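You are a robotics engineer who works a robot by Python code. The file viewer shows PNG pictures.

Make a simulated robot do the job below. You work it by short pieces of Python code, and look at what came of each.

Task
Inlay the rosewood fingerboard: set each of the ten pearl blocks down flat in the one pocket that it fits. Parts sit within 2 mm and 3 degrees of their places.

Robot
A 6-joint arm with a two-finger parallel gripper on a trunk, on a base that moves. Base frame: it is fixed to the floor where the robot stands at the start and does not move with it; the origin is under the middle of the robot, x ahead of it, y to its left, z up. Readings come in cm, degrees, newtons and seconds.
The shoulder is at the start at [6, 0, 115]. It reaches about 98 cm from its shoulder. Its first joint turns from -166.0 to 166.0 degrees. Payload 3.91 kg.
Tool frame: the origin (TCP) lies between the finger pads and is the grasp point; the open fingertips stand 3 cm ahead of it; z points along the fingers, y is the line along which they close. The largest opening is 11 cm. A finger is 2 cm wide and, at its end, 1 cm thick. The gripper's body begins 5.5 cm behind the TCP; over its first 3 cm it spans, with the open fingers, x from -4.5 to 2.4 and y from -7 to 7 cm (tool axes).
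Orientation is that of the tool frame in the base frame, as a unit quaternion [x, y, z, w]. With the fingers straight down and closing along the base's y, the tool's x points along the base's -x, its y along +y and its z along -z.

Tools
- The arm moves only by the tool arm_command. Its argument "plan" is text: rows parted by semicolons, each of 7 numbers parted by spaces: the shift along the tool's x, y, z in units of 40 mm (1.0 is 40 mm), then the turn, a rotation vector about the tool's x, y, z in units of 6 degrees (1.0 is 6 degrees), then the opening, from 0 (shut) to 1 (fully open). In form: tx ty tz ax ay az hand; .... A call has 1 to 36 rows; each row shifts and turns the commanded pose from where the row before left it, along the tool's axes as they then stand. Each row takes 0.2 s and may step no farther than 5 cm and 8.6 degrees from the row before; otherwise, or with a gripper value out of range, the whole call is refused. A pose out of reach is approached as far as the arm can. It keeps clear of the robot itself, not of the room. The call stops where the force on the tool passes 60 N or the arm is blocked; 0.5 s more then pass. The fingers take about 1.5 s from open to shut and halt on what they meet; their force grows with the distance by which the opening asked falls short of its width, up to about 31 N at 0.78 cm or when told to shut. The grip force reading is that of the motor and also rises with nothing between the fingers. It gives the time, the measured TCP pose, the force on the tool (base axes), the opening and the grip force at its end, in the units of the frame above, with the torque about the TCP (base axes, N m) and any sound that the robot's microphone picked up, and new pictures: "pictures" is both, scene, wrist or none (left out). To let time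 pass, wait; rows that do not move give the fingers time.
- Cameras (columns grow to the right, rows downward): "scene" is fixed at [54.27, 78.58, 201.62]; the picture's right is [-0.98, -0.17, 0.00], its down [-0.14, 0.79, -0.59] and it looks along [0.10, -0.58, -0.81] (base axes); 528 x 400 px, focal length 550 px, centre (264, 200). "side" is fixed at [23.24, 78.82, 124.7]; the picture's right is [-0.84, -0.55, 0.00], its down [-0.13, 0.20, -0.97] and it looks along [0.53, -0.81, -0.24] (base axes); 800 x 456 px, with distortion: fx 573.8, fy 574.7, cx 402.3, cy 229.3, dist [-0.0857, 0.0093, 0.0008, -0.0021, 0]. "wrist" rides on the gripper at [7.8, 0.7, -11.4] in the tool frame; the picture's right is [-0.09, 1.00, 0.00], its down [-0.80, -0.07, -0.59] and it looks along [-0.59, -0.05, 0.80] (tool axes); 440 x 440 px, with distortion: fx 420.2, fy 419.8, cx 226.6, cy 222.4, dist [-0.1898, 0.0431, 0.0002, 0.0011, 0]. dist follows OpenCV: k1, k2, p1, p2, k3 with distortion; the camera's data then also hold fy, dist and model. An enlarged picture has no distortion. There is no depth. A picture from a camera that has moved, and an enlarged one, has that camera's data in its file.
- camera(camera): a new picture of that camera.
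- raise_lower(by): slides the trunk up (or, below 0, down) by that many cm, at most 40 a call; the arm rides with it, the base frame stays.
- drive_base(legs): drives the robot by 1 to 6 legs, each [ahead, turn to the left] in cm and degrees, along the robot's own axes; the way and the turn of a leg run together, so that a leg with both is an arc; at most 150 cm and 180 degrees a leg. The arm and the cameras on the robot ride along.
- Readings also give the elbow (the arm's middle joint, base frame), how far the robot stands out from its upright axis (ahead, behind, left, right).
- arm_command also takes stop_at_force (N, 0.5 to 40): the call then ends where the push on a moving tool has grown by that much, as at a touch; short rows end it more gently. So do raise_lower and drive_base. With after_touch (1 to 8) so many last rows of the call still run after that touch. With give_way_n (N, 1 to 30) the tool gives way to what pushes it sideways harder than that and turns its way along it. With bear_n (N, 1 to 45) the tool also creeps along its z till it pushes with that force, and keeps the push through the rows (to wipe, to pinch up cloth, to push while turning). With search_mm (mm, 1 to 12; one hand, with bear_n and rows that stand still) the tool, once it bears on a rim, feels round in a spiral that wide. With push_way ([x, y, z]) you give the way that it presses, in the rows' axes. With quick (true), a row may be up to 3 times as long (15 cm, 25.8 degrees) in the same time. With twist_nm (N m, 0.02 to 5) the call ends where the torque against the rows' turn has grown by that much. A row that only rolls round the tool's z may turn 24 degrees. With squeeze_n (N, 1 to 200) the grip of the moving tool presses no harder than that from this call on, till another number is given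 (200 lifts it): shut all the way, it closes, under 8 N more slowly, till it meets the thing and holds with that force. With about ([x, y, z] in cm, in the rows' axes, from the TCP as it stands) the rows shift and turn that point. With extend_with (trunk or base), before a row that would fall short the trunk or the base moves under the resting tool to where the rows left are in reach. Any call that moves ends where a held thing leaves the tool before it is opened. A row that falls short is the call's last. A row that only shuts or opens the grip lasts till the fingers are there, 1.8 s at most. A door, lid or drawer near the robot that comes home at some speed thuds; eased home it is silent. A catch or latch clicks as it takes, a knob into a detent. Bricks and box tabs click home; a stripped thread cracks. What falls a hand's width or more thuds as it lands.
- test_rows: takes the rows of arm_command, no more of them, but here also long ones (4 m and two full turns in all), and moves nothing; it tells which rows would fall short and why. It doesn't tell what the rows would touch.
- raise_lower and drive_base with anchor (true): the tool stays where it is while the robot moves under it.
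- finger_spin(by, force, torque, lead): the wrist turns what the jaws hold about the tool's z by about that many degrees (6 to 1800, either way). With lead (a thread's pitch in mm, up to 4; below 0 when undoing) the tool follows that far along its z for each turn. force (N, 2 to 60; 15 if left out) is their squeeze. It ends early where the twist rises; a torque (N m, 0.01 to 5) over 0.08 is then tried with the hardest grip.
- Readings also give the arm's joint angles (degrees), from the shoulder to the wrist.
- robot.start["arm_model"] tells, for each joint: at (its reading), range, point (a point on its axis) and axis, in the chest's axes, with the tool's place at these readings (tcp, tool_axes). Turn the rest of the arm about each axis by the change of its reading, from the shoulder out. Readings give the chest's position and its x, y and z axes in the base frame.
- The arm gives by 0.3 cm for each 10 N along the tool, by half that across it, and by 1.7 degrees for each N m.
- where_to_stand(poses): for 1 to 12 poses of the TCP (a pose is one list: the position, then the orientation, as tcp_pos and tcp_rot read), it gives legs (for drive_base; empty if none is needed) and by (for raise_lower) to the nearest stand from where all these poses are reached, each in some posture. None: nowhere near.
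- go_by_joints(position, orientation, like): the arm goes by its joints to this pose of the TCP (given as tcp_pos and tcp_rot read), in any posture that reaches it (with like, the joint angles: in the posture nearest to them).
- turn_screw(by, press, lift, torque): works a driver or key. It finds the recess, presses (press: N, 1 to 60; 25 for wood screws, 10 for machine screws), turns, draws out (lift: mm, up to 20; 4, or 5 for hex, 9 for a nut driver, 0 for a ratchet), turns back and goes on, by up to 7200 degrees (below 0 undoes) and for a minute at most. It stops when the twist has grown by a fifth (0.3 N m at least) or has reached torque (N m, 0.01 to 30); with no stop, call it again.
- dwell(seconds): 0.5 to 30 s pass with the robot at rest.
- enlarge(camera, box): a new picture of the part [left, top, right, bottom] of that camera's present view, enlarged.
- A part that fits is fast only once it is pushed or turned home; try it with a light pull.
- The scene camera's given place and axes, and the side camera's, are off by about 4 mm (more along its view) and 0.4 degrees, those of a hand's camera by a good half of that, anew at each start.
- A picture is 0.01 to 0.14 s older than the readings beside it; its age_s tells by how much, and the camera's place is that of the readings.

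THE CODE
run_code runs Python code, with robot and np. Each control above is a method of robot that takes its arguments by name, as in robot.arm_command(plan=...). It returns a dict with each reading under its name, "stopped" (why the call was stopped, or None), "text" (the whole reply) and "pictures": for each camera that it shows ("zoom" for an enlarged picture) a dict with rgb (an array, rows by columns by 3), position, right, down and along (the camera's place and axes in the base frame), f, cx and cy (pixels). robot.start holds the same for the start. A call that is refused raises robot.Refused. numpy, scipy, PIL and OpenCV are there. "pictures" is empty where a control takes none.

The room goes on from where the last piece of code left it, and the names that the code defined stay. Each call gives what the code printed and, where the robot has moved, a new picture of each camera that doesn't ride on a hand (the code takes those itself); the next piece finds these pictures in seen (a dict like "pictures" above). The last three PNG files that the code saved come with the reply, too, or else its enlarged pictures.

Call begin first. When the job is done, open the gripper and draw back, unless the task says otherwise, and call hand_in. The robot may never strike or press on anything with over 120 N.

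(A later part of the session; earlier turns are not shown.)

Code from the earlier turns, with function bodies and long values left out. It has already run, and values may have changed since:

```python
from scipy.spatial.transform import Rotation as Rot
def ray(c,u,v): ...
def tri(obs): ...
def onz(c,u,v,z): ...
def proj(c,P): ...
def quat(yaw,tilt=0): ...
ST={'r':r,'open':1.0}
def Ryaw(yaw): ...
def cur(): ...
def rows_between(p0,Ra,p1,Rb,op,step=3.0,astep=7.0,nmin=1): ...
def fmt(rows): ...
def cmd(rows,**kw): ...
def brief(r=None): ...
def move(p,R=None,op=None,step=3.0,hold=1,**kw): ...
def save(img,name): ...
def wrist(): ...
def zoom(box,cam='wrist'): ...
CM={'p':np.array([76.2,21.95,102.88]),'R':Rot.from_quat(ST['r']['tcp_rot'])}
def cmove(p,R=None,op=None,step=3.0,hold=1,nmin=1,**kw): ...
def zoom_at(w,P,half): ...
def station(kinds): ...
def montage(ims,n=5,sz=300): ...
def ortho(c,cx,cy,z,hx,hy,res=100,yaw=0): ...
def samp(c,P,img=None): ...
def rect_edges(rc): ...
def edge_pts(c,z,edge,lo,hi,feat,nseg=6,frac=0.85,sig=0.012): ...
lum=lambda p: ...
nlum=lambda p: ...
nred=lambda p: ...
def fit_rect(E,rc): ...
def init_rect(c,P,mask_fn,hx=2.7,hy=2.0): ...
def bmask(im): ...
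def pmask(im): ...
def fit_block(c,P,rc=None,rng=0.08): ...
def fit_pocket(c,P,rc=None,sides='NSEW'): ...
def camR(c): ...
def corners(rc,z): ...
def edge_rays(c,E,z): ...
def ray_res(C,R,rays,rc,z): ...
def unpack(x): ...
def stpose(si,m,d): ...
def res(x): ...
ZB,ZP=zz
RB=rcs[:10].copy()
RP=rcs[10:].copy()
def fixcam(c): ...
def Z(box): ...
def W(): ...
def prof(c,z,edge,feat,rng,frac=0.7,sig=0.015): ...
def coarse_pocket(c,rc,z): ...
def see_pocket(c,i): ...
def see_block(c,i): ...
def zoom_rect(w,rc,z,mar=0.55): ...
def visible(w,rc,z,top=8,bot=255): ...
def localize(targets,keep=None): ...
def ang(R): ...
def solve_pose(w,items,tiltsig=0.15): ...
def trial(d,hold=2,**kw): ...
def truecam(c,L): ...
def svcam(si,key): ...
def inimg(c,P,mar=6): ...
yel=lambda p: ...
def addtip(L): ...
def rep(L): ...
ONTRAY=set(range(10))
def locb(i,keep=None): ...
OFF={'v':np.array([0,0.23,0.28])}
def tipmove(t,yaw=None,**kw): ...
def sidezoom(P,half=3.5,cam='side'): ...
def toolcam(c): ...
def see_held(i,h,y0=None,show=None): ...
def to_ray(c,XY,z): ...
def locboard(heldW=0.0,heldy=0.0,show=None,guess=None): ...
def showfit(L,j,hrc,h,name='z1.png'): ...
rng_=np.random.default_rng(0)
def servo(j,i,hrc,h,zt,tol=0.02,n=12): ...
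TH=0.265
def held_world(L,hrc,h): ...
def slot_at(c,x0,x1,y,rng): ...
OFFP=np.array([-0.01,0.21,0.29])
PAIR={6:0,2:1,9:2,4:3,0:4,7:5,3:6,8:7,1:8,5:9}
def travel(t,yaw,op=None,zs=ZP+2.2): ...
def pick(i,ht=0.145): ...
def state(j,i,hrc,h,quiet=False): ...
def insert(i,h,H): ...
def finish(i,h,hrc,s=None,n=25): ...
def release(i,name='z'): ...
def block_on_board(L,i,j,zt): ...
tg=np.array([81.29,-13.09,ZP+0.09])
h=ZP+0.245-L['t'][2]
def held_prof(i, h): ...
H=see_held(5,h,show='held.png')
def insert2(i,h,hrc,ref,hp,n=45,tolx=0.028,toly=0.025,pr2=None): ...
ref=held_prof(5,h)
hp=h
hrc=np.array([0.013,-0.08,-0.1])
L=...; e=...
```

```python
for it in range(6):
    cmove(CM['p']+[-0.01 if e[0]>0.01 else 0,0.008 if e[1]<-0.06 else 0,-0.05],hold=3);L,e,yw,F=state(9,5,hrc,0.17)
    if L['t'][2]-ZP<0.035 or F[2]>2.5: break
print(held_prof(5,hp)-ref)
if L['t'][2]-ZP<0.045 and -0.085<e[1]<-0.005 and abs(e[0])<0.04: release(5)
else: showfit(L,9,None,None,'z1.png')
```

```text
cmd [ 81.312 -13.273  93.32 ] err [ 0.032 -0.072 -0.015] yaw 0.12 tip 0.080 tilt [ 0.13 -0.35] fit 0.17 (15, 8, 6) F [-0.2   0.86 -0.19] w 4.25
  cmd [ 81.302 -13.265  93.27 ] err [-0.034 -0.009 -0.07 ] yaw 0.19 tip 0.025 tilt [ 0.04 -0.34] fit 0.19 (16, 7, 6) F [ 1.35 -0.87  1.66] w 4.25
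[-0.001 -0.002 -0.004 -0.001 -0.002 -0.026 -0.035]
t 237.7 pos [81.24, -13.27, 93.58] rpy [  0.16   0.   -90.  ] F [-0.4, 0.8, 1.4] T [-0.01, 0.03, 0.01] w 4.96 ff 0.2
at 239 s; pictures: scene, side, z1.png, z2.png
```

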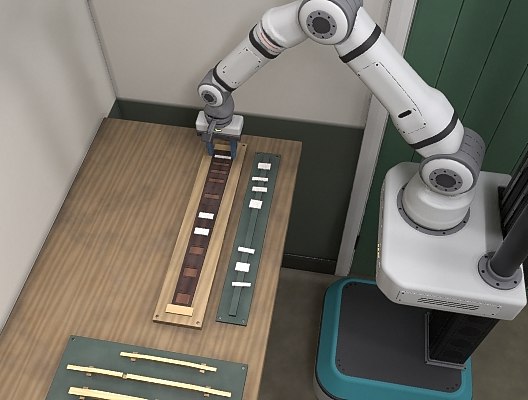

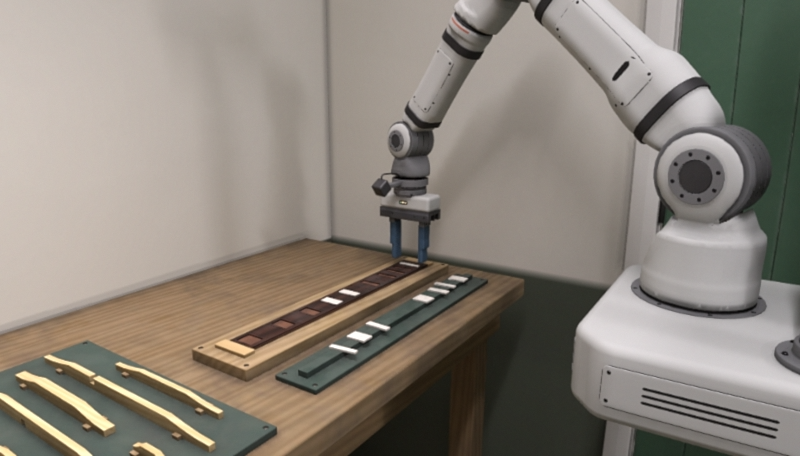

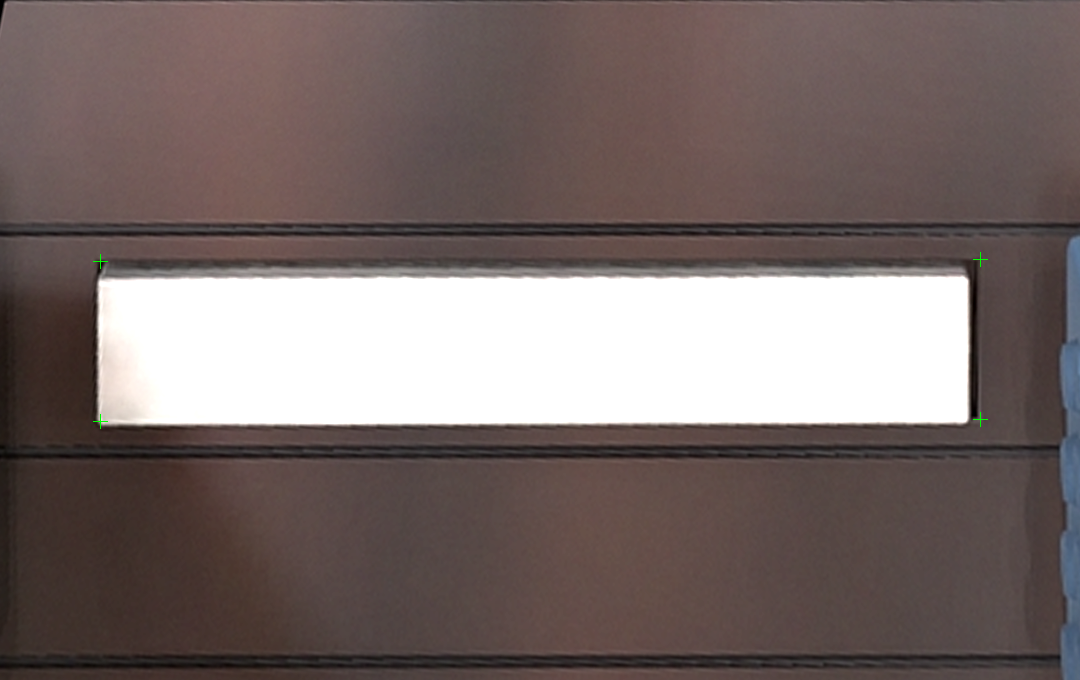

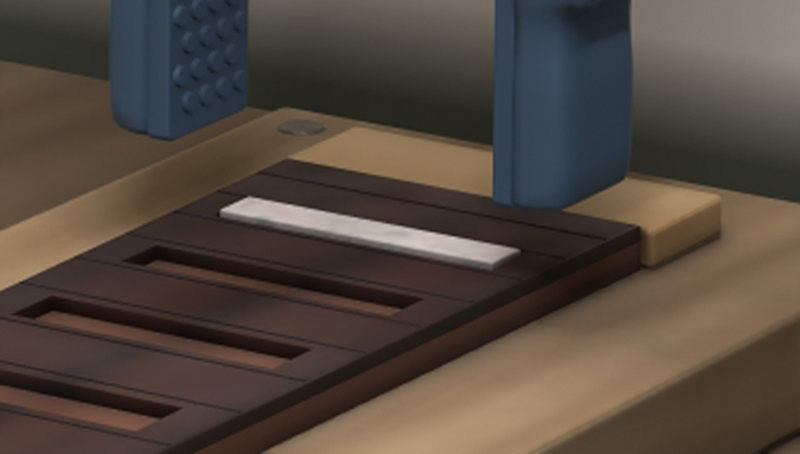

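```python
def pick(i,ht=0.125):
    rc=RB[i];OFF['v']=np.array([0.02,0.22,0.36])
    travel([rc[0],rc[1],ZB+0.5],rc[2],op=(rc[3]+0.8)/11)
    L=addtip(localize([('b',i)]));rep(L);assert L['n']>0 and L['err']<2.5
    tg=np.array([rc[0]-0.011,rc[1],ZB-ht])
    for it in range(20):
        d=L['t']-tg;yw=L['yaw']-rc[2]
        if it>0 and abs(d[0])<0.07 and abs(d[1])<0.1 and abs(d[2])<0.022 and abs(yw)<0.6: break
        a=ang(CM['R']);a[2]-=yw*0.7 if abs(yw)>0.35 else 0
        g=np.array([1,1,1.]) if it==0 else np.array([0.6*(abs(d[0])>0.04),0.6*(abs(d[1])>0.06),0.7])
        cmove(CM['p']-g*d,Rot.from_rotvec(a,degrees=True)*Ryaw(-90),hold=3)
        L=addtip(localize([('b',i)]));rep(L);assert L['n']>0
    else: raise RuntimeError('no convergence')
    h=ZB-L['t'][2];p0=held_prof(i,h)
    ST['open']=(rc[3]-0.2)/11;cmd([[0,0,0,0,0,0,ST['open']]]*4,squeeze_n=18)
    ST['open']=(rc[3]-0.55)/11;cmd([[0,0,0,0,0,0,ST['open']]]*4,squeeze_n=18);brief()
    p1=held_prof(i,h)
    cmove(CM['p']+[0,0,0.7],hold=2,nmin=2);brief()
    p2=held_prof(i,h);H=see_held(i,h,show='held.png');print('h',h,H[:3]);print(p0,p1,p2,sep='\n');ONTRAY.discard(i)
    return h,p2
def touchcal(i,h,ref,y=2.9):
    OFF['v']=OFFP.copy();travel([81.3,y,ZP+0.45],0.0)
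    for it in range(14):
        L=locboard(RB[i][4],0);F=np.array(ST['r']['mean force']);tip=L['t'][2]-ZP
        print('  touch cmd %.2f tip %.3f'%(CM['p'][2],tip),F,'fit %.2f'%L['err'])
        if F[2]>1.0: break
        cmove(CM['p']+[0,0,-0.06 if tip<0.3 else -0.15],hold=4,nmin=2)
    print('slip',held_prof(i,h)-ref)
    cmove(CM['p']+[0,0,0.6],hold=0)
    return tip
h,ref=pick(1)
tp=touchcal(1,h,ref);print('predicted',TH-h,'touch',tp)
```

```text
cmd [69.185 22.649 93.362] tip [69.115 22.763 90.771] off [-0.07   0.113  0.408] ang [ 0.18 -0.05  5.86] err 0.32 1 F [-0.22, -0.15, 0.12] T [0.01, 0.0, 0.03] w 4.96 0.1
  cmd [69.264 22.756 92.689] tip [69.202 22.887 90.172] off [-0.061  0.132  0.483] ang [ 0.4  -0.05  5.85] err 0.43 1 F [0.04, -0.16, 0.19] T [-0.01, 0.03, 0.0] w 4.96 0.0
  cmd [69.264 22.756 92.637] tip [69.234 22.902 90.138] off [-0.029  0.146  0.502] ang [ 0.37 -0.04  5.85] err 0.40 1 F [0.16, 0.12, -0.14] T [0.01, 0.01, 0.0] w 4.96 0.1
  cmd [69.239 22.756 92.608] tip [69.248 22.91  90.013] off [0.008 0.154 0.406] ang [ 0.34 -0.02  5.84] err 0.33 1 F [0.27, 0.09, -0.23] T [-0.01, 0.0, 0.02] w 4.96 0.1
  cmd [69.207 22.756 92.666] tip [69.245 22.908 90.014] off [0.038 0.153 0.348] ang [ 0.37 -0.01  5.83] err 0.33 1 F [-0.18, -0.09, -0.09] T [0.01, 0.01, 0.01] w 4.96 0.1
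  cmd [69.176 22.756 92.725] tip [69.139 22.997 90.093] off [-0.037  0.241  0.368] ang [ 0.33 -0.05  5.85] err 0.36 1 F [0.27, -0.1, 0.32] T [0.03, 0.0, 0.01] w 4.96 0.0
  cmd [69.209 22.679 92.728] tip [69.173 22.896 90.169] off [-0.036  0.217  0.441] ang [ 0.37 -0.06  5.86] err 0.42 1 F [-0.15, 0.35, -0.02] T [0.02, 0.02, 0.0] w 4.96 0.1
  cmd [69.209 22.679 92.677] tip [69.191 22.915 90.051] off [-0.018  0.236  0.373] ang [ 0.39 -0.17  5.91] err 0.37 1 F [0.01, -0.13, 0.24] T [0.01, 0.0, 0.0] w 4.96 0.1
  cmd [69.209 22.679 92.71 ] tip [69.102 22.898 90.123] off [-0.107  0.219  0.413] ang [ 0.32 -0.09  5.88] err 0.39 1 F [-0.17, -0.11, 0.09] T [0.0, 0.05, -0.04] w 4.96 0.2
  cmd [69.264 22.679 92.692] tip [69.223 22.921 90.099] off [-0.041  0.242  0.407] ang [ 0.39 -0.    5.84] err 0.38 1 F [-0.24, 0.23, 0.24] T [-0.01, 0.02, -0.02] w 4.96 0.1
t 255.4 pos [69.22, 22.77, 92.8] rpy [ -0.01  -0.16 -84.16] F [0.5, 0.1, 0.5] T [0.01, -0.02, 0.0] w 4.12 ff 16.4
t 256.4 pos [69.15, 22.71, 93.48] rpy [ -0.01  -0.16 -84.16] F [0.4, 0.7, 0.4] T [-0.01, 0.0, -0.02] w 4.12 ff 16.6
h 0.12335067282205614 (array([-0.058, -0.072,  0.001,  4.308,  0.826]), np.float64(0.008935736564226807), {'E': np.float64(2.0803632063521555), 'W': np.float64(-2.0584715440974257)})
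[-0.46   0.362  0.493  0.822  0.132  0.025  0.053]
[-0.485  0.34   0.472  0.824  0.132  0.02   0.03 ]
[-0.485  0.34   0.473  0.825  0.132  0.012  0.025]
  touch cmd 93.81 tip 0.421 [-0.38  0.03 -0.11] fit 0.15
  touch cmd 93.66 tip 0.361 [-0.4   0.03  0.01] fit 0.12
  touch cmd 93.51 tip 0.189 [0.13 0.14 0.47] fit 0.14
  touch cmd 93.45 tip 0.124 [-0.28  0.14 -0.19] fit 0.13
  touch cmd 93.39 tip 0.093 [-0.08  0.09  0.6 ] fit 0.14
  touch cmd 93.33 tip 0.059 [-0.18 -0.05  2.55] fit 0.14
slip [-0.02  -0.021 -0.02  -0.     0.001  0.059  0.047]
predicted 0.14164932717794387 touch 0.059119651749952595
at 268 s; pictures: scene, side, held.png
```

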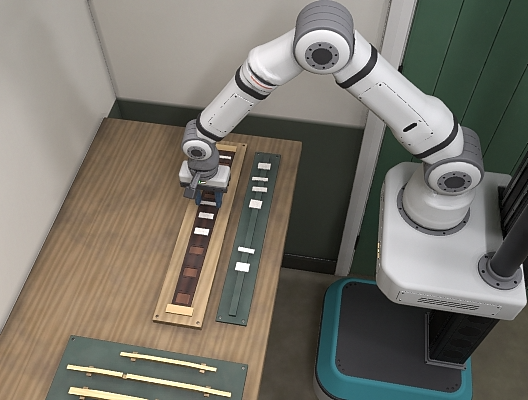

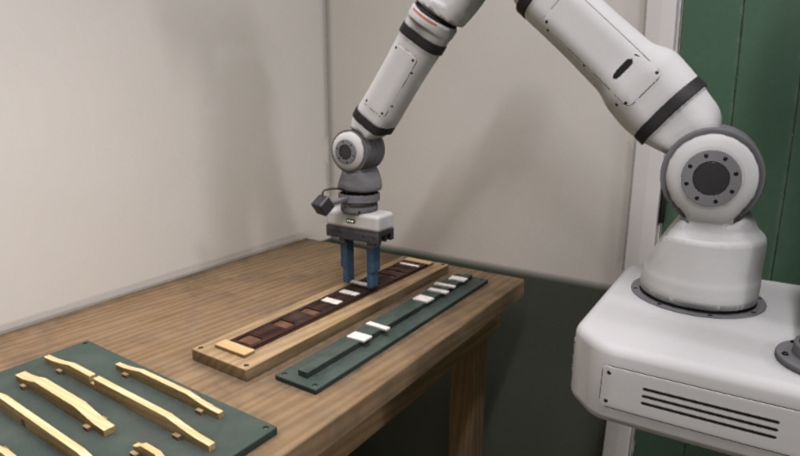

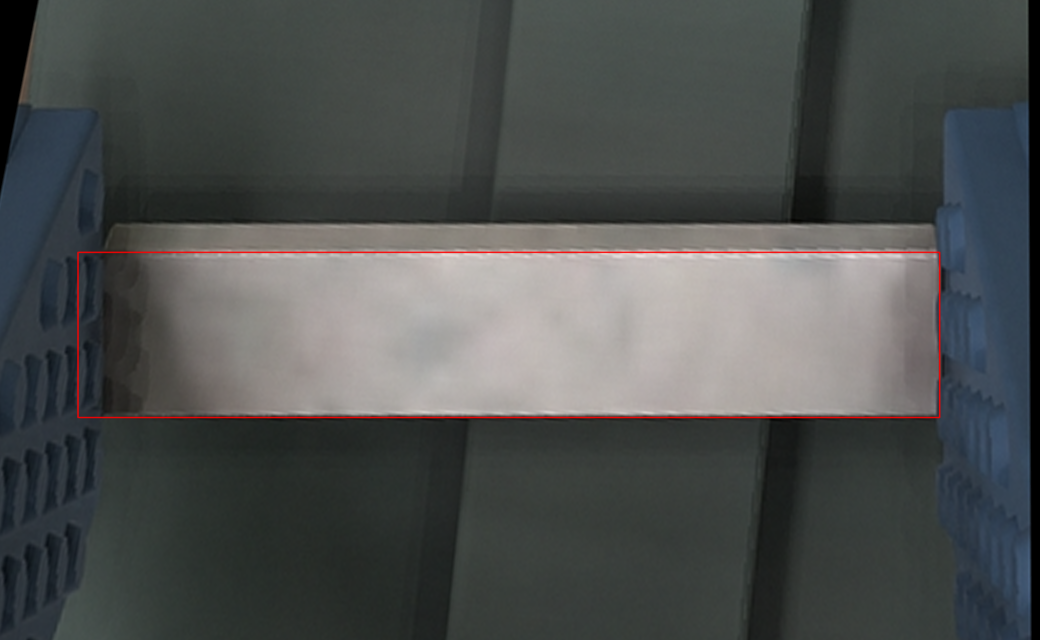

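```python
cmd([[0,0,0,0,0,0,ST['open']]]*3);print(held_prof(1,h)-ref)
def finger_y(Lb):
    w=toolcam(W());c=toolcam(Z([150,115,300,175]));out=[]
    blue=lambda p:-(p[...,2]-p[...,0])
    for sx in (-1,1):
        E=edge_pts(c,0.0,(np.array([sx*(Lb/2+0.25),1.0]),np.array([0,1.]),np.array([1.,0]),0.1),-0.2,0.2,blue,nseg=1);out.append(E[0,1])
    return np.array(out)
print(finger_y(RB[1][3]))
tp=touchcal(1,h,ref);cmd([[0,0,0,0,0,0,ST['open']]]*3);print(held_prof(1,h)-ref,finger_y(RB[1][3]))
```

```text
[-0.021 -0.02  -0.018  0.001  0.002  0.059  0.053]
[0.993 0.997]
  touch cmd 93.81 tip 0.414 [ 0.03  0.06 -0.2 ] fit 0.15
  touch cmd 93.66 tip 0.287 [ 0.35  0.01 -0.28] fit 0.14
  touch cmd 93.60 tip 0.212 [-0.12 -0.12 -0.13] fit 0.13
  touch cmd 93.54 tip 0.186 [-0.13  0.12 -0.02] fit 0.13
  touch cmd 93.48 tip 0.154 [-0.06  0.12  0.02] fit 0.12
  touch cmd 93.42 tip 0.061 [-0.04 -0.01  0.08] fit 0.11
  touch cmd 93.36 tip 0.059 [-0.48 -0.36  2.82] fit 0.12
slip [-0.02  -0.021 -0.02  -0.     0.001  0.058  0.046]
[-0.021 -0.02  -0.018  0.001  0.002  0.061  0.056] [0.993 0.996]
at 280 s; pictures: scene, side, 1133_zoom.png, 1137_zoom.png, 1139_zoom.png
```

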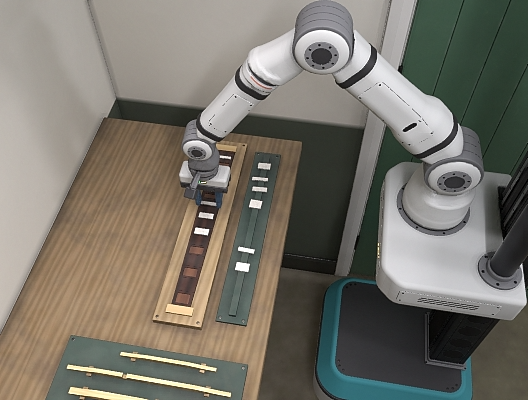

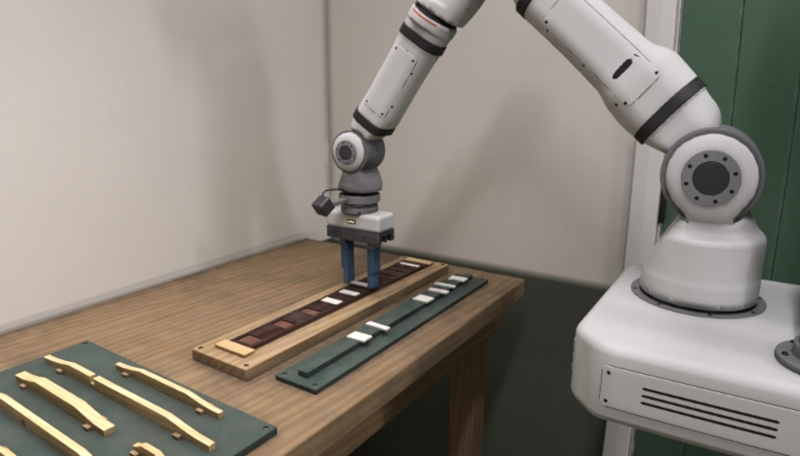

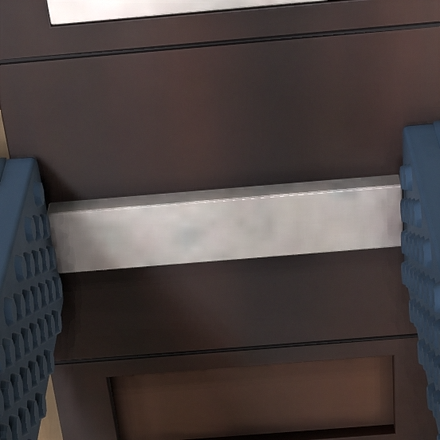

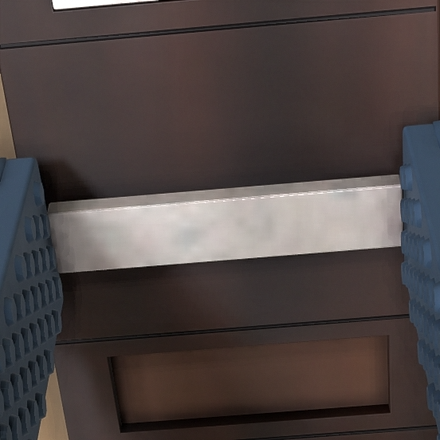

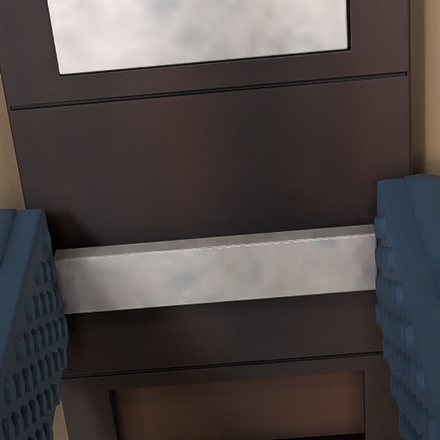

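```python
def held_pose(i,pr):
    h=TH-pr;p=held_prof(i,h);ytop=(p[0]+p[1])/2
    C=toolcam({})['position'];yb=C[1]+(p[2]-C[1])*(C[2]+pr)/(C[2]-h)-RB[i][4]/2
    print('held y',round(ytop,3),round(yb,3),p)
    return h,np.array([0.012,(ytop+yb)/2,(p[5]+p[6])/2]),p
def insert3(i,pr,n=50,go=True):
    j=PAIR[i];h,hrc,ref=held_pose(i,pr);OFF['v']=OFFP.copy()
    if go: travel([RP[j][0]-hrc[0],RP[j][1]-hrc[1],ZP+0.4],0.05-hrc[2],zs=ZP+1.2)
    for it in range(n):
        L,e,yw,F=state(j,i,hrc,h);tip=L['t'][2]-ZP
        if tip<0.12:
            sl=held_prof(i,h)-ref
            if np.abs(sl[:3]).max()>0.006: print('     slip',sl[:5])
            if np.abs(sl[:3]).max()>0.02: print('SLIPPED');return False
        ey=abs(e[1])+abs(np.radians(yw))*RB[i][3]/2*0.6
        inside=abs(e[0])<0.042 and ey<0.042
        if inside and tip<pr-0.022: print('IN');return True
        d=np.zeros(3);a=ang(CM['R'])
        if tip>pr+0.2:
            d[:2]=-e[:2];d[2]=-(tip-pr-0.12);a[2]-=yw*0.8*(abs(yw)>0.15)
        else:
            near=abs(e[0])<0.07 and abs(e[1])<0.06 and abs(yw)<0.35
            good=abs(e[0])<0.026 and ey<0.026
            if F[2]>3.5: d[2]=0.05
            elif near and (F[2]<1.2 or (good and F[2]<2.8)): d[2]=-0.05
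            if not good:
                d[:2]=-np.clip(e[:2]*0.6,-0.04,0.04)*(np.abs(e[:2])>0.018)
                if abs(yw)>0.2: a[2]-=np.clip(yw*0.6,-0.15,0.15)
            if not d.any(): d[:2]=rng_.uniform(-0.03,0.03,2)
        cmove(CM['p']+d,Rot.from_rotvec(a,degrees=True)*Ryaw(-90),hold=4,nmin=2)
    return False
ok=insert3(1,0.06)
if ok: release(1)
else:
    L=locboard(RB[1][4],0);showfit(L,8,None,None,'z1.png');save(sidezoom([RP[8][0],RP[8][1],ZP+0.2],2.5),'z2.png')
```

```text
held y -0.047 -0.046 [-0.457  0.364  0.498  0.821  0.134  0.075  0.089]
  cmd [ 81.315 -10.978  93.761] err [-0.031 -0.144  0.256] yaw 0.07 tip 0.316 tilt [-0.18 -0.11] fit 0.22 (18, 8, 7) F [ 0.27 -0.39 -0.07] w 4.12
  cmd [ 81.346 -10.834  93.625] err [-0.007  0.048  0.188] yaw 0.06 tip 0.248 tilt [-0.18 -0.07] fit 0.23 (18, 8, 6) F [-0.04  0.23  0.01] w 4.12
  cmd [ 81.346 -10.863  93.575] err [0.012 0.048 0.159] yaw 0.06 tip 0.219 tilt [-0.18 -0.07] fit 0.23 (18, 8, 6) F [-0.07  0.14 -0.24] w 4.12
  cmd [ 81.346 -10.892  93.525] err [-0.032 -0.061  0.104] yaw 0.05 tip 0.164 tilt [-0.19 -0.08] fit 0.23 (18, 8, 6) F [-0.01  0.2   0.09] w 4.12
  cmd [ 81.365 -10.855  93.525] err [-0.03   0.038  0.076] yaw 0.07 tip 0.136 tilt [-0.17 -0.14] fit 0.22 (18, 8, 6) F [-0.19 -0.21 -0.15] w 4.12
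  cmd [ 81.383 -10.878  93.475] err [-0.03   0.038  0.076] yaw 0.07 tip 0.136 tilt [-0.17 -0.14] fit 0.22 (18, 8, 6) F [0.02 0.21 0.14] w 4.12
  cmd [ 81.401 -10.901  93.425] err [0.005 0.037 0.025] yaw 0.07 tip 0.085 tilt [-0.17 -0.13] fit 0.22 (18, 8, 6) F [ 0.06 -0.18 -0.05] w 4.12
  cmd [ 81.401 -10.923  93.375] err [-0.041  0.018 -0.043] yaw 0.05 tip 0.016 tilt [-0.16 -0.01] fit 0.24 (18, 7, 6) F [ 0.12 -0.23  1.16] w 4.12
     slip [-0.001 -0.003 -0.008 -0.001 -0.005]
IN
t 293.6 pos [81.36, -10.89, 93.48] rpy [ -0.08   0.4  -89.92] F [-0.3, 0.0, 0.3] T [0.03, 0.0, -0.04] w 4.8 ff 0.0
at 295 s; pictures: scene, side, z1.png, z2.png
```

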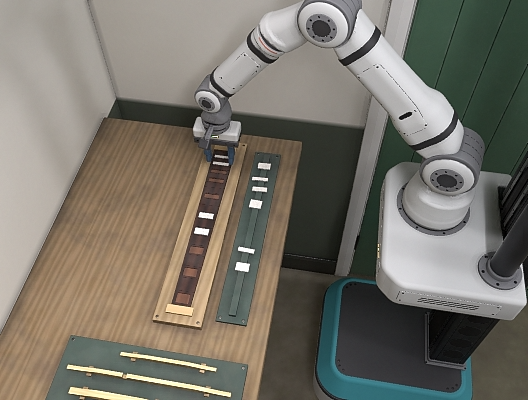

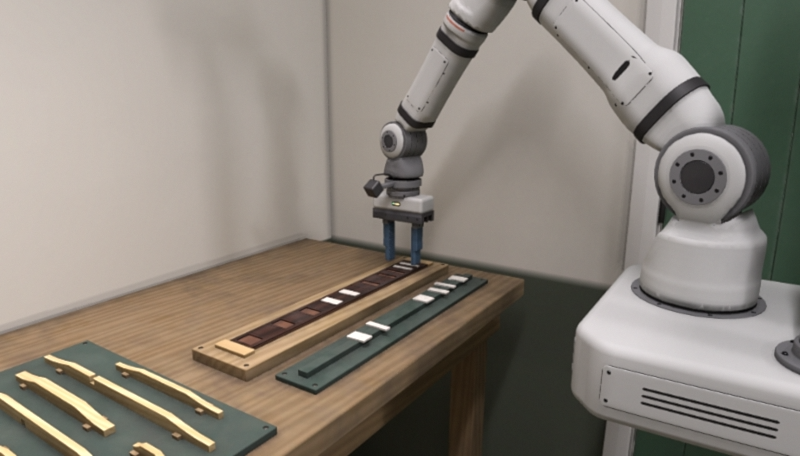

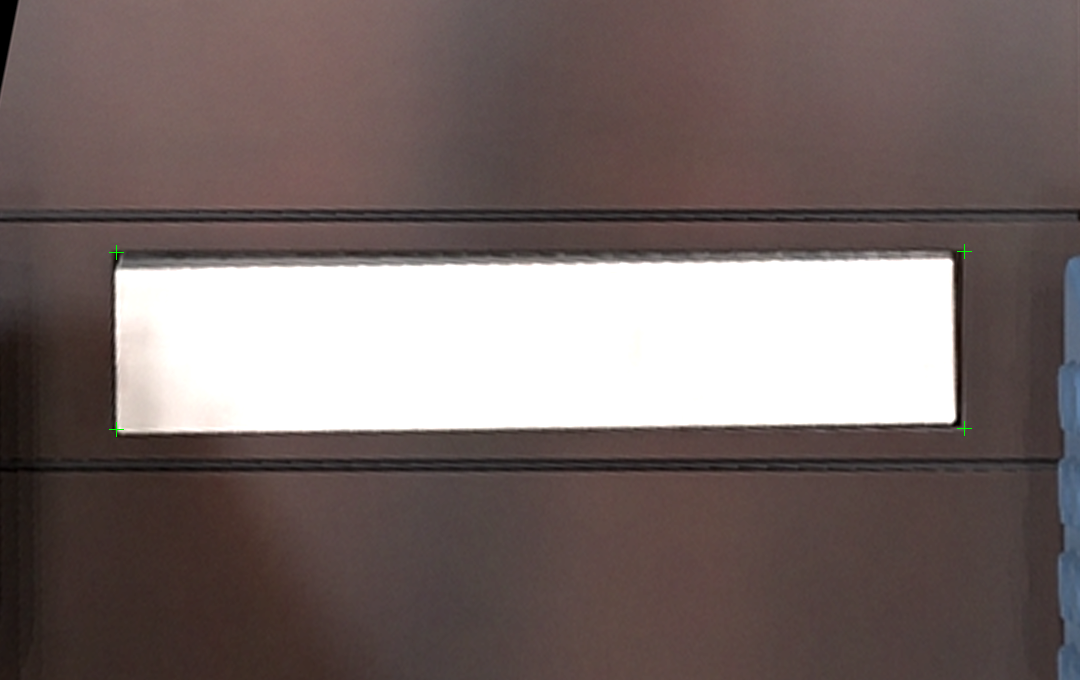

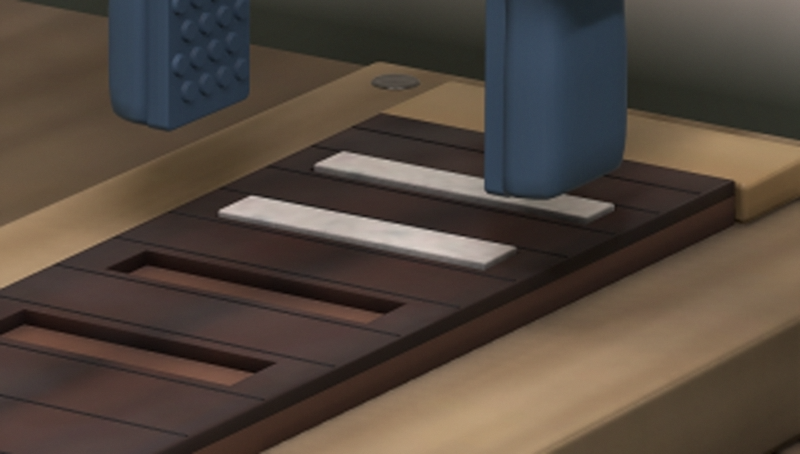

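```python
def do(i,name='z'):
    h,ref=pick(i,0.14)
    tp=touchcal(i,h,ref);print('predicted',TH-h,'touch',tp)
    cmd([[0,0,0,0,0,0,ST['open']]]*2)
    assert 0.04<tp<0.16
    ok=insert3(i,tp);j=PAIR[i]
    if ok: release(i,name)
    else:
        L=locboard(RB[i][4],0);showfit(L,j,None,None,name+'1.png');save(sidezoom([RP[j][0],RP[j][1],ZP+0.2],2.5),name+'2.png')
    return ok,tp
ok,tp=do(8)
```

```text
cmd [70.26  -8.12  93.362] tip [70.203 -7.9   90.603] off [-0.056  0.219  0.241] ang [ 0.41 -0.2   3.09] err 0.29 1 F [0.39, -0.23, 0.14] T [0.04, 0.02, -0.02] w 4.77 0.1
  cmd [70.325 -8.119 92.842] tip [70.27  -7.896 90.152] off [-0.055  0.222  0.31 ] ang [ 0.45 -0.21  3.1 ] err 0.50 1 F [-0.1, -0.45, -0.16] T [-0.02, -0.01, 0.02] w 4.77 0.0
  cmd [70.325 -8.119 92.793] tip [70.252 -7.897 90.158] off [-0.073  0.222  0.365] ang [ 0.46 -0.2   3.09] err 0.46 1 F [-0.01, -0.08, -0.15] T [0.04, 0.03, 0.01] w 4.77 0.1
  bad fit b 8 [70.259 -7.836  3.156  4.024  1.055] 0.002086740160650719
numpy/_core/fromnumeric.py:3860: RuntimeWarning: Mean of empty slice.
  return _methods._mean(a, axis=axis, dtype=dtype,
numpy/_core/_methods.py:144: RuntimeWarning: invalid value encountered in scalar divide
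  ret = ret.dtype.type(ret / rcount)
  cmd [70.325 -8.119 92.74 ] tip [70.258 -7.882 90.061] off [-0.067  0.237  0.321] ang [ 0.18 -0.27  3.15] err nan 0 F [0.04, -0.26, -0.02] T [0.04, 0.0, -0.02] w 4.77 0.2
Traceback (most recent call last):
  File "code38", line 12, in <module>
    ok,tp=do(8)
          ~~^^^
  File "code38", line 3, in do
    h,ref=pick(i,0.14)
          ~~~~^^^^^^^^
  File "code35", line 13, in pick
    L=addtip(localize([('b',i)]));rep(L);assert L['n']>0
                                                ^^^^^^^^
AssertionError
at 301 s; pictures: scene, side, 1196_zoom.png, 1199_zoom.png, 1202_zoom.png
```

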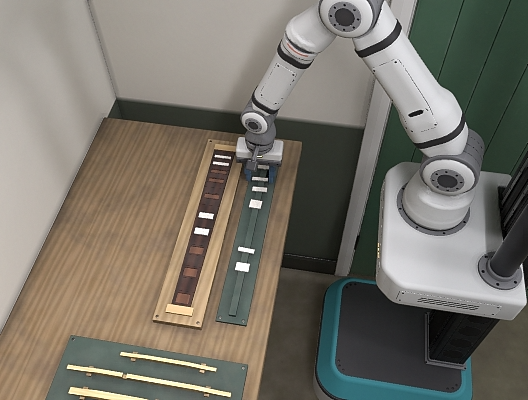

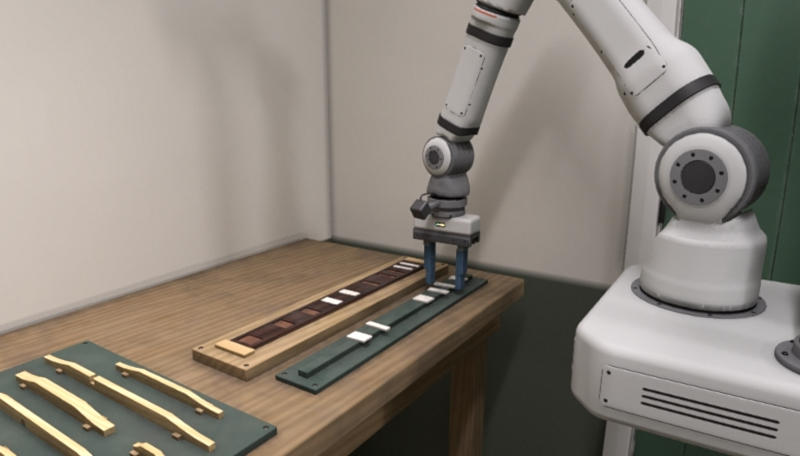

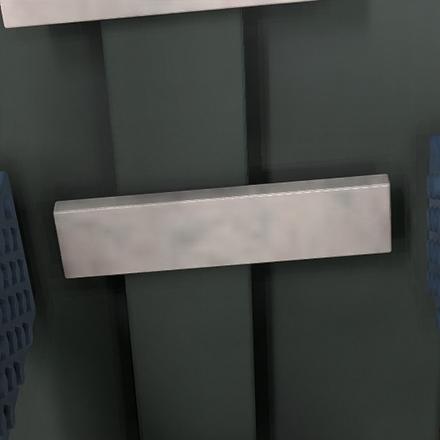

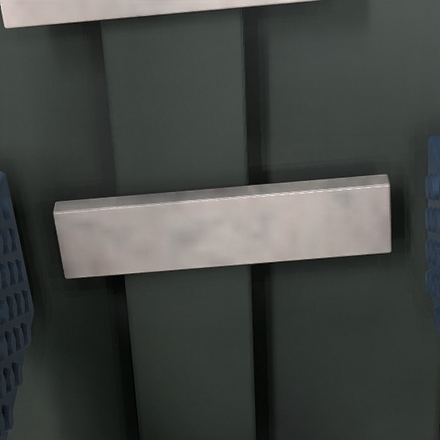

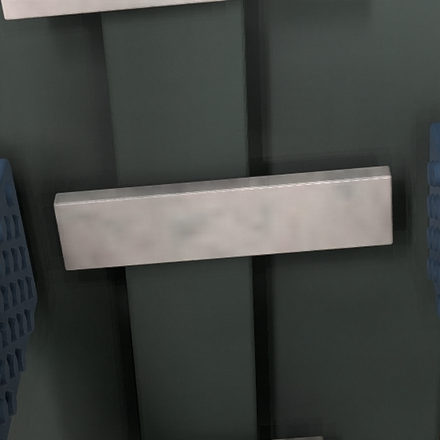

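```python
def see_block(c,i):
    P=np.array([*RB[i][:2],ZB]);rc=init_rect(c,P,lambda im:(im.mean(-1)>0.6*np.percentile(im.mean(-1),95))&(im[...,2]>0.75*im[...,0])&(im[...,0]>im[...,1]))
    a=np.radians(rc[2]);rc[:2]+=np.array([-np.sin(a),np.cos(a)])*(RB[i][4]-rc[4])/2;rc[4]=RB[i][4]
    for it in range(3):
        ed=rect_edges(rc);E={}
        for k,e in ed.items():
            g=0.05 if k=='N' else (0.15 if it==0 else 0.05)
            E[k]=edge_pts(c,ZB,e,-g,g,nlum,nseg=6 if k in 'NS' else 3)
        rc,err=fit_rect(E,rc)
    return rc,err,E
L=addtip(localize([('b',8)]));rep(L)
def travel(t,yaw,op=None,zs=ZP+2.2):
    p=CM['p'].copy();zc=zs+3-OFF['v'][2]
    if np.linalg.norm(p[:2]+OFF['v'][:2]-np.array(t[:2]))>0.3:
        if p[2]<zc-0.3: cmove([p[0],p[1],zc],hold=0,step=1.2)
        tipmove([t[0],t[1],zs],yaw,op=op,hold=1,step=2.5)
    tipmove(t,yaw,op=op,hold=3,step=1.0)
ok,tp=do(8)
```

```text
cmd [70.325 -8.119 92.74 ] tip [70.274 -7.894 90.032] off [-0.051  0.224  0.292] ang [ 0.49 -0.25  3.12] err 0.38 1 F [0.04, -0.26, -0.02] T [0.04, 0.0, -0.02] w 4.77 0.2
  cmd [70.26  -8.12  93.362] tip [70.144 -7.922 90.68 ] off [-0.115  0.198  0.317] ang [ 0.41 -0.28  3.14] err 0.25 1 F [-0.23, 0.21, -0.24] T [0.03, 0.01, -0.01] w 4.77 0.1
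  cmd [70.384 -8.097 92.765] tip [70.306 -7.906 90.091] off [-0.078  0.191  0.326] ang [ 0.46 -0.23  3.1 ] err 0.37 1 F [-0.07, 0.03, 0.05] T [-0.01, -0.01, 0.04] w 4.77 0.0
t 305.3 pos [70.25, -8.09, 92.97] rpy [  0.33   0.32 -86.92] F [0.0, 0.0, 0.5] T [-0.02, 0.02, 0.03] w 3.96 ff 17.3
t 306.2 pos [70.44, -8.1, 93.5] rpy [  0.33   0.32 -86.92] F [-0.4, 0.4, -0.4] T [-0.02, -0.01, 0.0] w 3.96 ff 17.1
h 0.13117200009921248 (array([-0.021, -0.01 , -0.13 ,  4.065,  0.928]), np.float64(0.07653499281203947), {'E': np.float64(2.0004997123724855), 'W': np.float64(-1.9676122258805822)})
[-0.454  0.47   0.6    0.924  0.13   0.166  0.173]
[-0.474  0.453  0.584  0.926  0.131 -0.168 -0.108]
[-0.474  0.454  0.584  0.928  0.131 -0.159 -0.079]
  touch cmd 93.81 tip 0.363 [ 0.37 -0.16 -0.27] fit 0.12
  touch cmd 93.66 tip 0.241 [-0.11  0.08 -0.28] fit 0.13
  touch cmd 93.60 tip 0.215 [ 0.24 -0.19 -0.1 ] fit 0.13
  touch cmd 93.54 tip 0.217 [ 0.05 -0.08  0.01] fit 0.14
  touch cmd 93.48 tip 0.147 [0.06 0.12 0.05] fit 0.12
  touch cmd 93.42 tip 0.131 [ 0.09 -0.01  0.2 ] fit 0.14
  touch cmd 93.36 tip 0.059 [0.38 0.02 1.09] fit 0.14
slip [-0.032 -0.03  -0.03   0.002 -0.     0.369  0.257]
predicted 0.13382799990078753 touch 0.058820631081502484
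held y -0.001 -0.0 [-0.464  0.461  0.592  0.925  0.131  0.21   0.225]
  cmd [81.314 -8.379 93.761] err [-0.083 -0.119  0.376] yaw 0.09 tip 0.435 tilt [ 0.06 -0.23] fit 0.17 (18, 8, 8) F [0.28 0.37 0.04] w 3.96
  cmd [81.397 -8.26  93.505] err [0.018 0.128 0.126] yaw 0.11 tip 0.184 tilt [ 0.06 -0.26] fit 0.16 (20, 8, 6) F [ 0.15  0.04 -0.12] w 3.96
  cmd [81.397 -8.3   93.505] err [0.02  0.124 0.124] yaw 0.10 tip 0.182 tilt [ 0.06 -0.26] fit 0.15 (20, 8, 6) F [0.22 0.32 0.05] w 3.96
  cmd [81.385 -8.34  93.505] err [-0.025  0.03   0.059] yaw 0.10 tip 0.118 tilt [ 0.06 -0.2 ] fit 0.16 (20, 8, 7) F [ 0.04  0.03 -0.08] w 3.96
  cmd [81.4   -8.358 93.455] err [-0.022  0.035  0.061] yaw 0.10 tip 0.120 tilt [ 0.05 -0.21] fit 0.16 (20, 8, 7) F [0.08 0.   0.03] w 3.96
  cmd [81.414 -8.379 93.405] err [ 0.028 -0.068  0.002] yaw 0.10 tip 0.061 tilt [ 0.05 -0.24] fit 0.18 (20, 7, 6) F [ 0.   -0.28  0.2 ] w 3.96
  cmd [81.397 -8.339 93.405] err [ 0.022  0.033 -0.022] yaw 0.10 tip 0.036 tilt [ 0.06 -0.25] fit 0.16 (20, 7, 6) F [-0.01  0.    0.28] w 3.96
IN
t 331.3 pos [81.4, -8.23, 93.52] rpy [  0.16   0.16 -90.  ] F [0.4, 0.4, -0.5] T [0.03, 0.01, -0.05] w 4.61 ff 0.0
at 332 s; pictures: scene, side, held.png, z1.png, z2.png
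```

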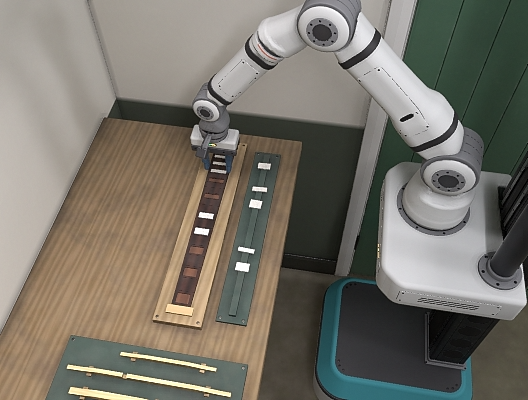

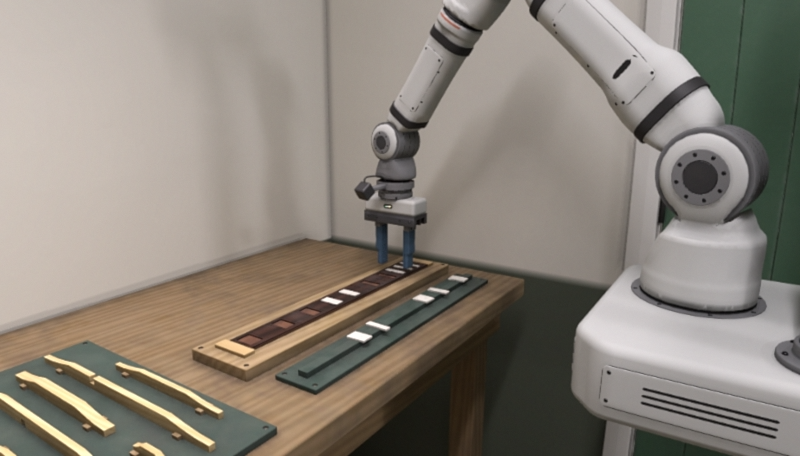

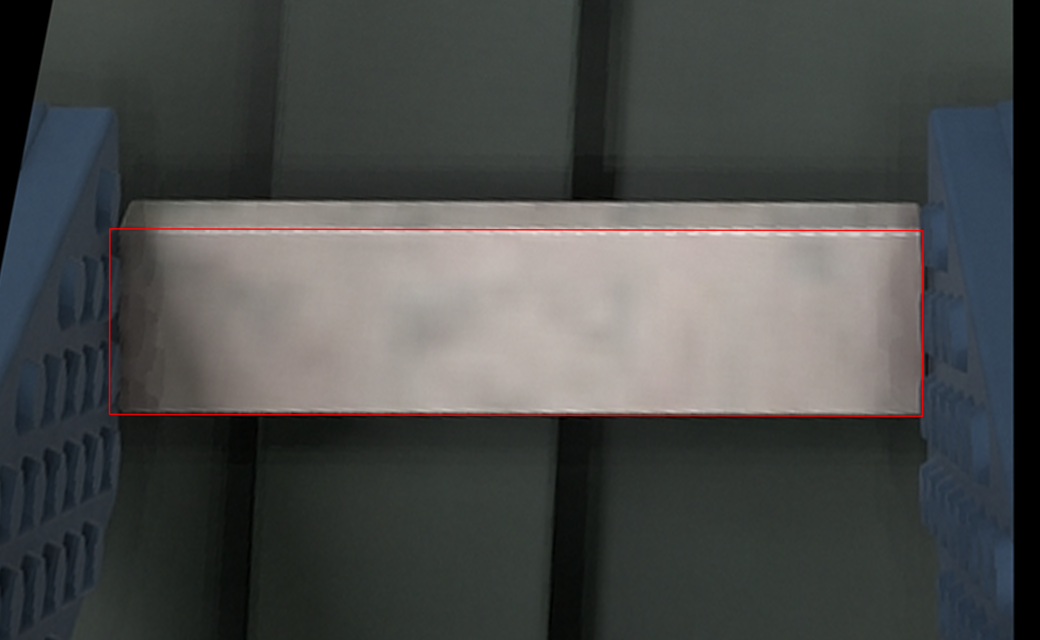

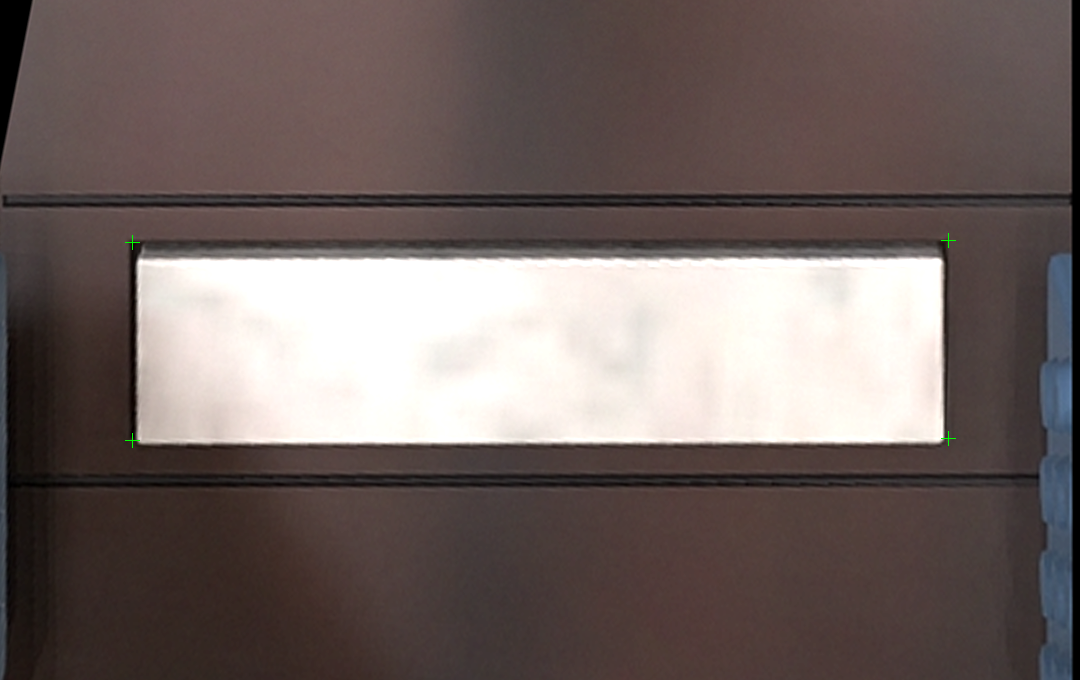

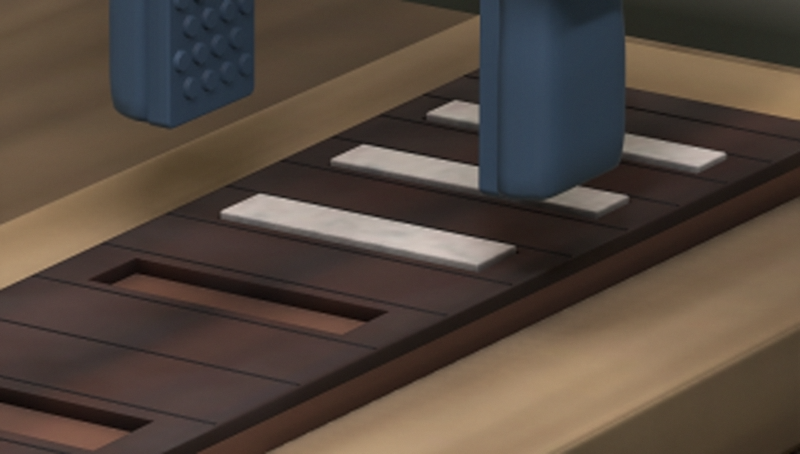

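```python
ok,tp=do(3)
```

```text
cmd [69.767 13.606 93.362] tip [69.75  13.822 90.705] off [-0.016  0.216  0.343] ang [ 0.52 -0.28 -3.11] err 0.32 1 F [-0.24, -0.03, 0.05] T [0.01, -0.03, -0.03] w 4.61 0.0
  cmd [69.792 13.609 92.74 ] tip [69.757 13.829 90.133] off [-0.035  0.22   0.393] ang [ 0.55 -0.2  -3.15] err 0.38 1 F [-0.17, 0.33, -0.47] T [0.0, -0.02, 0.01] w 4.61 0.1
  cmd [69.792 13.609 92.704] tip [69.763 13.831 90.02 ] off [-0.029  0.221  0.316] ang [ 0.59 -0.3  -3.09] err 0.28 1 F [-0.27, 0.34, 0.0] T [0.02, -0.01, -0.01] w 4.61 0.0
  cmd [69.792 13.609 92.748] tip [69.776 13.837 90.104] off [-0.016  0.228  0.357] ang [ 0.59 -0.37 -3.06] err 0.29 1 F [-0.2, -0.21, 0.22] T [0.01, -0.01, 0.0] w 4.61 0.0
  cmd [69.792 13.609 92.732] tip [69.795 13.843 89.978] off [0.003 0.234 0.246] ang [ 0.64 -0.29 -3.09] err 0.28 1 F [-0.09, 0.18, 0.07] T [-0.02, 0.02, 0.01] w 4.61 0.1
  cmd [69.792 13.609 92.805] tip [69.77  13.835 90.089] off [-0.021  0.226  0.284] ang [ 0.6  -0.35 -3.07] err 0.33 1 F [-0.02, -0.38, 0.09] T [0.03, 0.01, -0.01] w 4.61 0.0
t 343.9 pos [69.67, 13.7, 92.76] rpy [  0.32   0.33 -93.  ] F [0.3, -0.6, -0.4] T [-0.02, 0.02, -0.04] w 3.78 ff 16.8
t 344.8 pos [69.66, 13.66, 93.56] rpy [  0.32   0.33 -93.  ] F [-0.5, 0.0, 0.0] T [0.02, -0.01, 0.01] w 3.78 ff 17.1
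h 0.13296165181957065 (array([ 0.004, -0.036,  0.118,  3.851,  1.042]), np.float64(0.003436641119613459), {'E': np.float64(1.922425332582358), 'W': np.float64(-1.8920442263659996)})
[-0.525  0.512  0.64   1.038  0.127  0.36   0.346]
[-0.557  0.485  0.613  1.042  0.128  0.124  0.134]
[-0.557  0.486  0.614  1.042  0.128  0.127  0.133]
  touch cmd 93.81 tip 0.435 [ 0.35 -0.2  -0.01] fit 0.14
  touch cmd 93.66 tip 0.283 [ 0.13  0.2  -0.03] fit 0.13
  touch cmd 93.60 tip 0.234 [0.22 0.09 0.05] fit 0.13
  touch cmd 93.54 tip 0.211 [ 0.13  0.3  -0.04] fit 0.13
  touch cmd 93.48 tip 0.078 [0.17 0.   0.07] fit 0.13
  touch cmd 93.42 tip 0.073 [-0.01 -0.15  0.66] fit 0.12
  touch cmd 93.36 tip 0.065 [-0.52 -0.23  3.12] fit 0.13
slip [-0.024 -0.028 -0.025 -0.003  0.003  0.008  0.014]
predicted 0.13203834818042937 touch 0.06519978831457252
held y -0.025 -0.024 [-0.543  0.493  0.624  1.035  0.131  0.136  0.139]
  cmd [81.311 -5.387 93.761] err [-0.113  0.028  0.323] yaw -0.17 tip 0.388 tilt [-0.1  -0.07] fit 0.18 (14, 8, 8) F [ 0.24 -0.17 -0.22] w 3.78
  cmd [81.425 -5.415 93.558] err [ 0.036 -0.053  0.081] yaw -0.20 tip 0.146 tilt [-0.11  0.04] fit 0.19 (14, 8, 6) F [ 0.34 -0.28 -0.03] w 3.78
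  cmd [81.403 -5.383 93.508] err [0.032 0.048 0.055] yaw -0.18 tip 0.120 tilt [-0.1  -0.04] fit 0.18 (14, 8, 6) F [ 0.24  0.28 -0.31] w 3.78
  cmd [81.384 -5.412 93.458] err [0.034 0.047 0.058] yaw -0.18 tip 0.123 tilt [-0.1  -0.04] fit 0.19 (14, 8, 6) F [-0.32 -0.18  0.05] w 3.78
  cmd [81.363 -5.44  93.408] err [-0.015 -0.068 -0.002] yaw -0.18 tip 0.064 tilt [-0.09 -0.03] fit 0.19 (14, 7, 7) F [ 0.22  0.07 -0.22] w 3.78
  cmd [81.363 -5.4   93.408] err [-0.015 -0.069  0.   ] yaw -0.18 tip 0.065 tilt [-0.09 -0.04] fit 0.18 (14, 7, 7) F [-0.19  0.04 -0.04] w 3.78
  cmd [81.363 -5.36  93.408] err [-0.014  0.03   0.071] yaw -0.19 tip 0.136 tilt [-0.1   0.01] fit 0.19 (14, 8, 7) F [-0.26 -0.46  0.08] w 3.78
  cmd [81.363 -5.378 93.358] err [ 0.015  0.018 -0.049] yaw -0.19 tip 0.016 tilt [-0.11  0.03] fit 0.20 (14, 7, 6) F [-0.47 -0.22  1.02] w 3.78
     slip [-0.005 -0.005 -0.012 -0.001 -0.006]
IN
t 371.1 pos [81.37, -5.27, 93.43] rpy [ -0.16  -0.16 -90.16] F [-0.7, -0.5, 1.7] T [0.0, 0.01, 0.0] w 4.45 ff 0.1
at 372 s; pictures: scene, side, held.png, z1.png, z2.png
```

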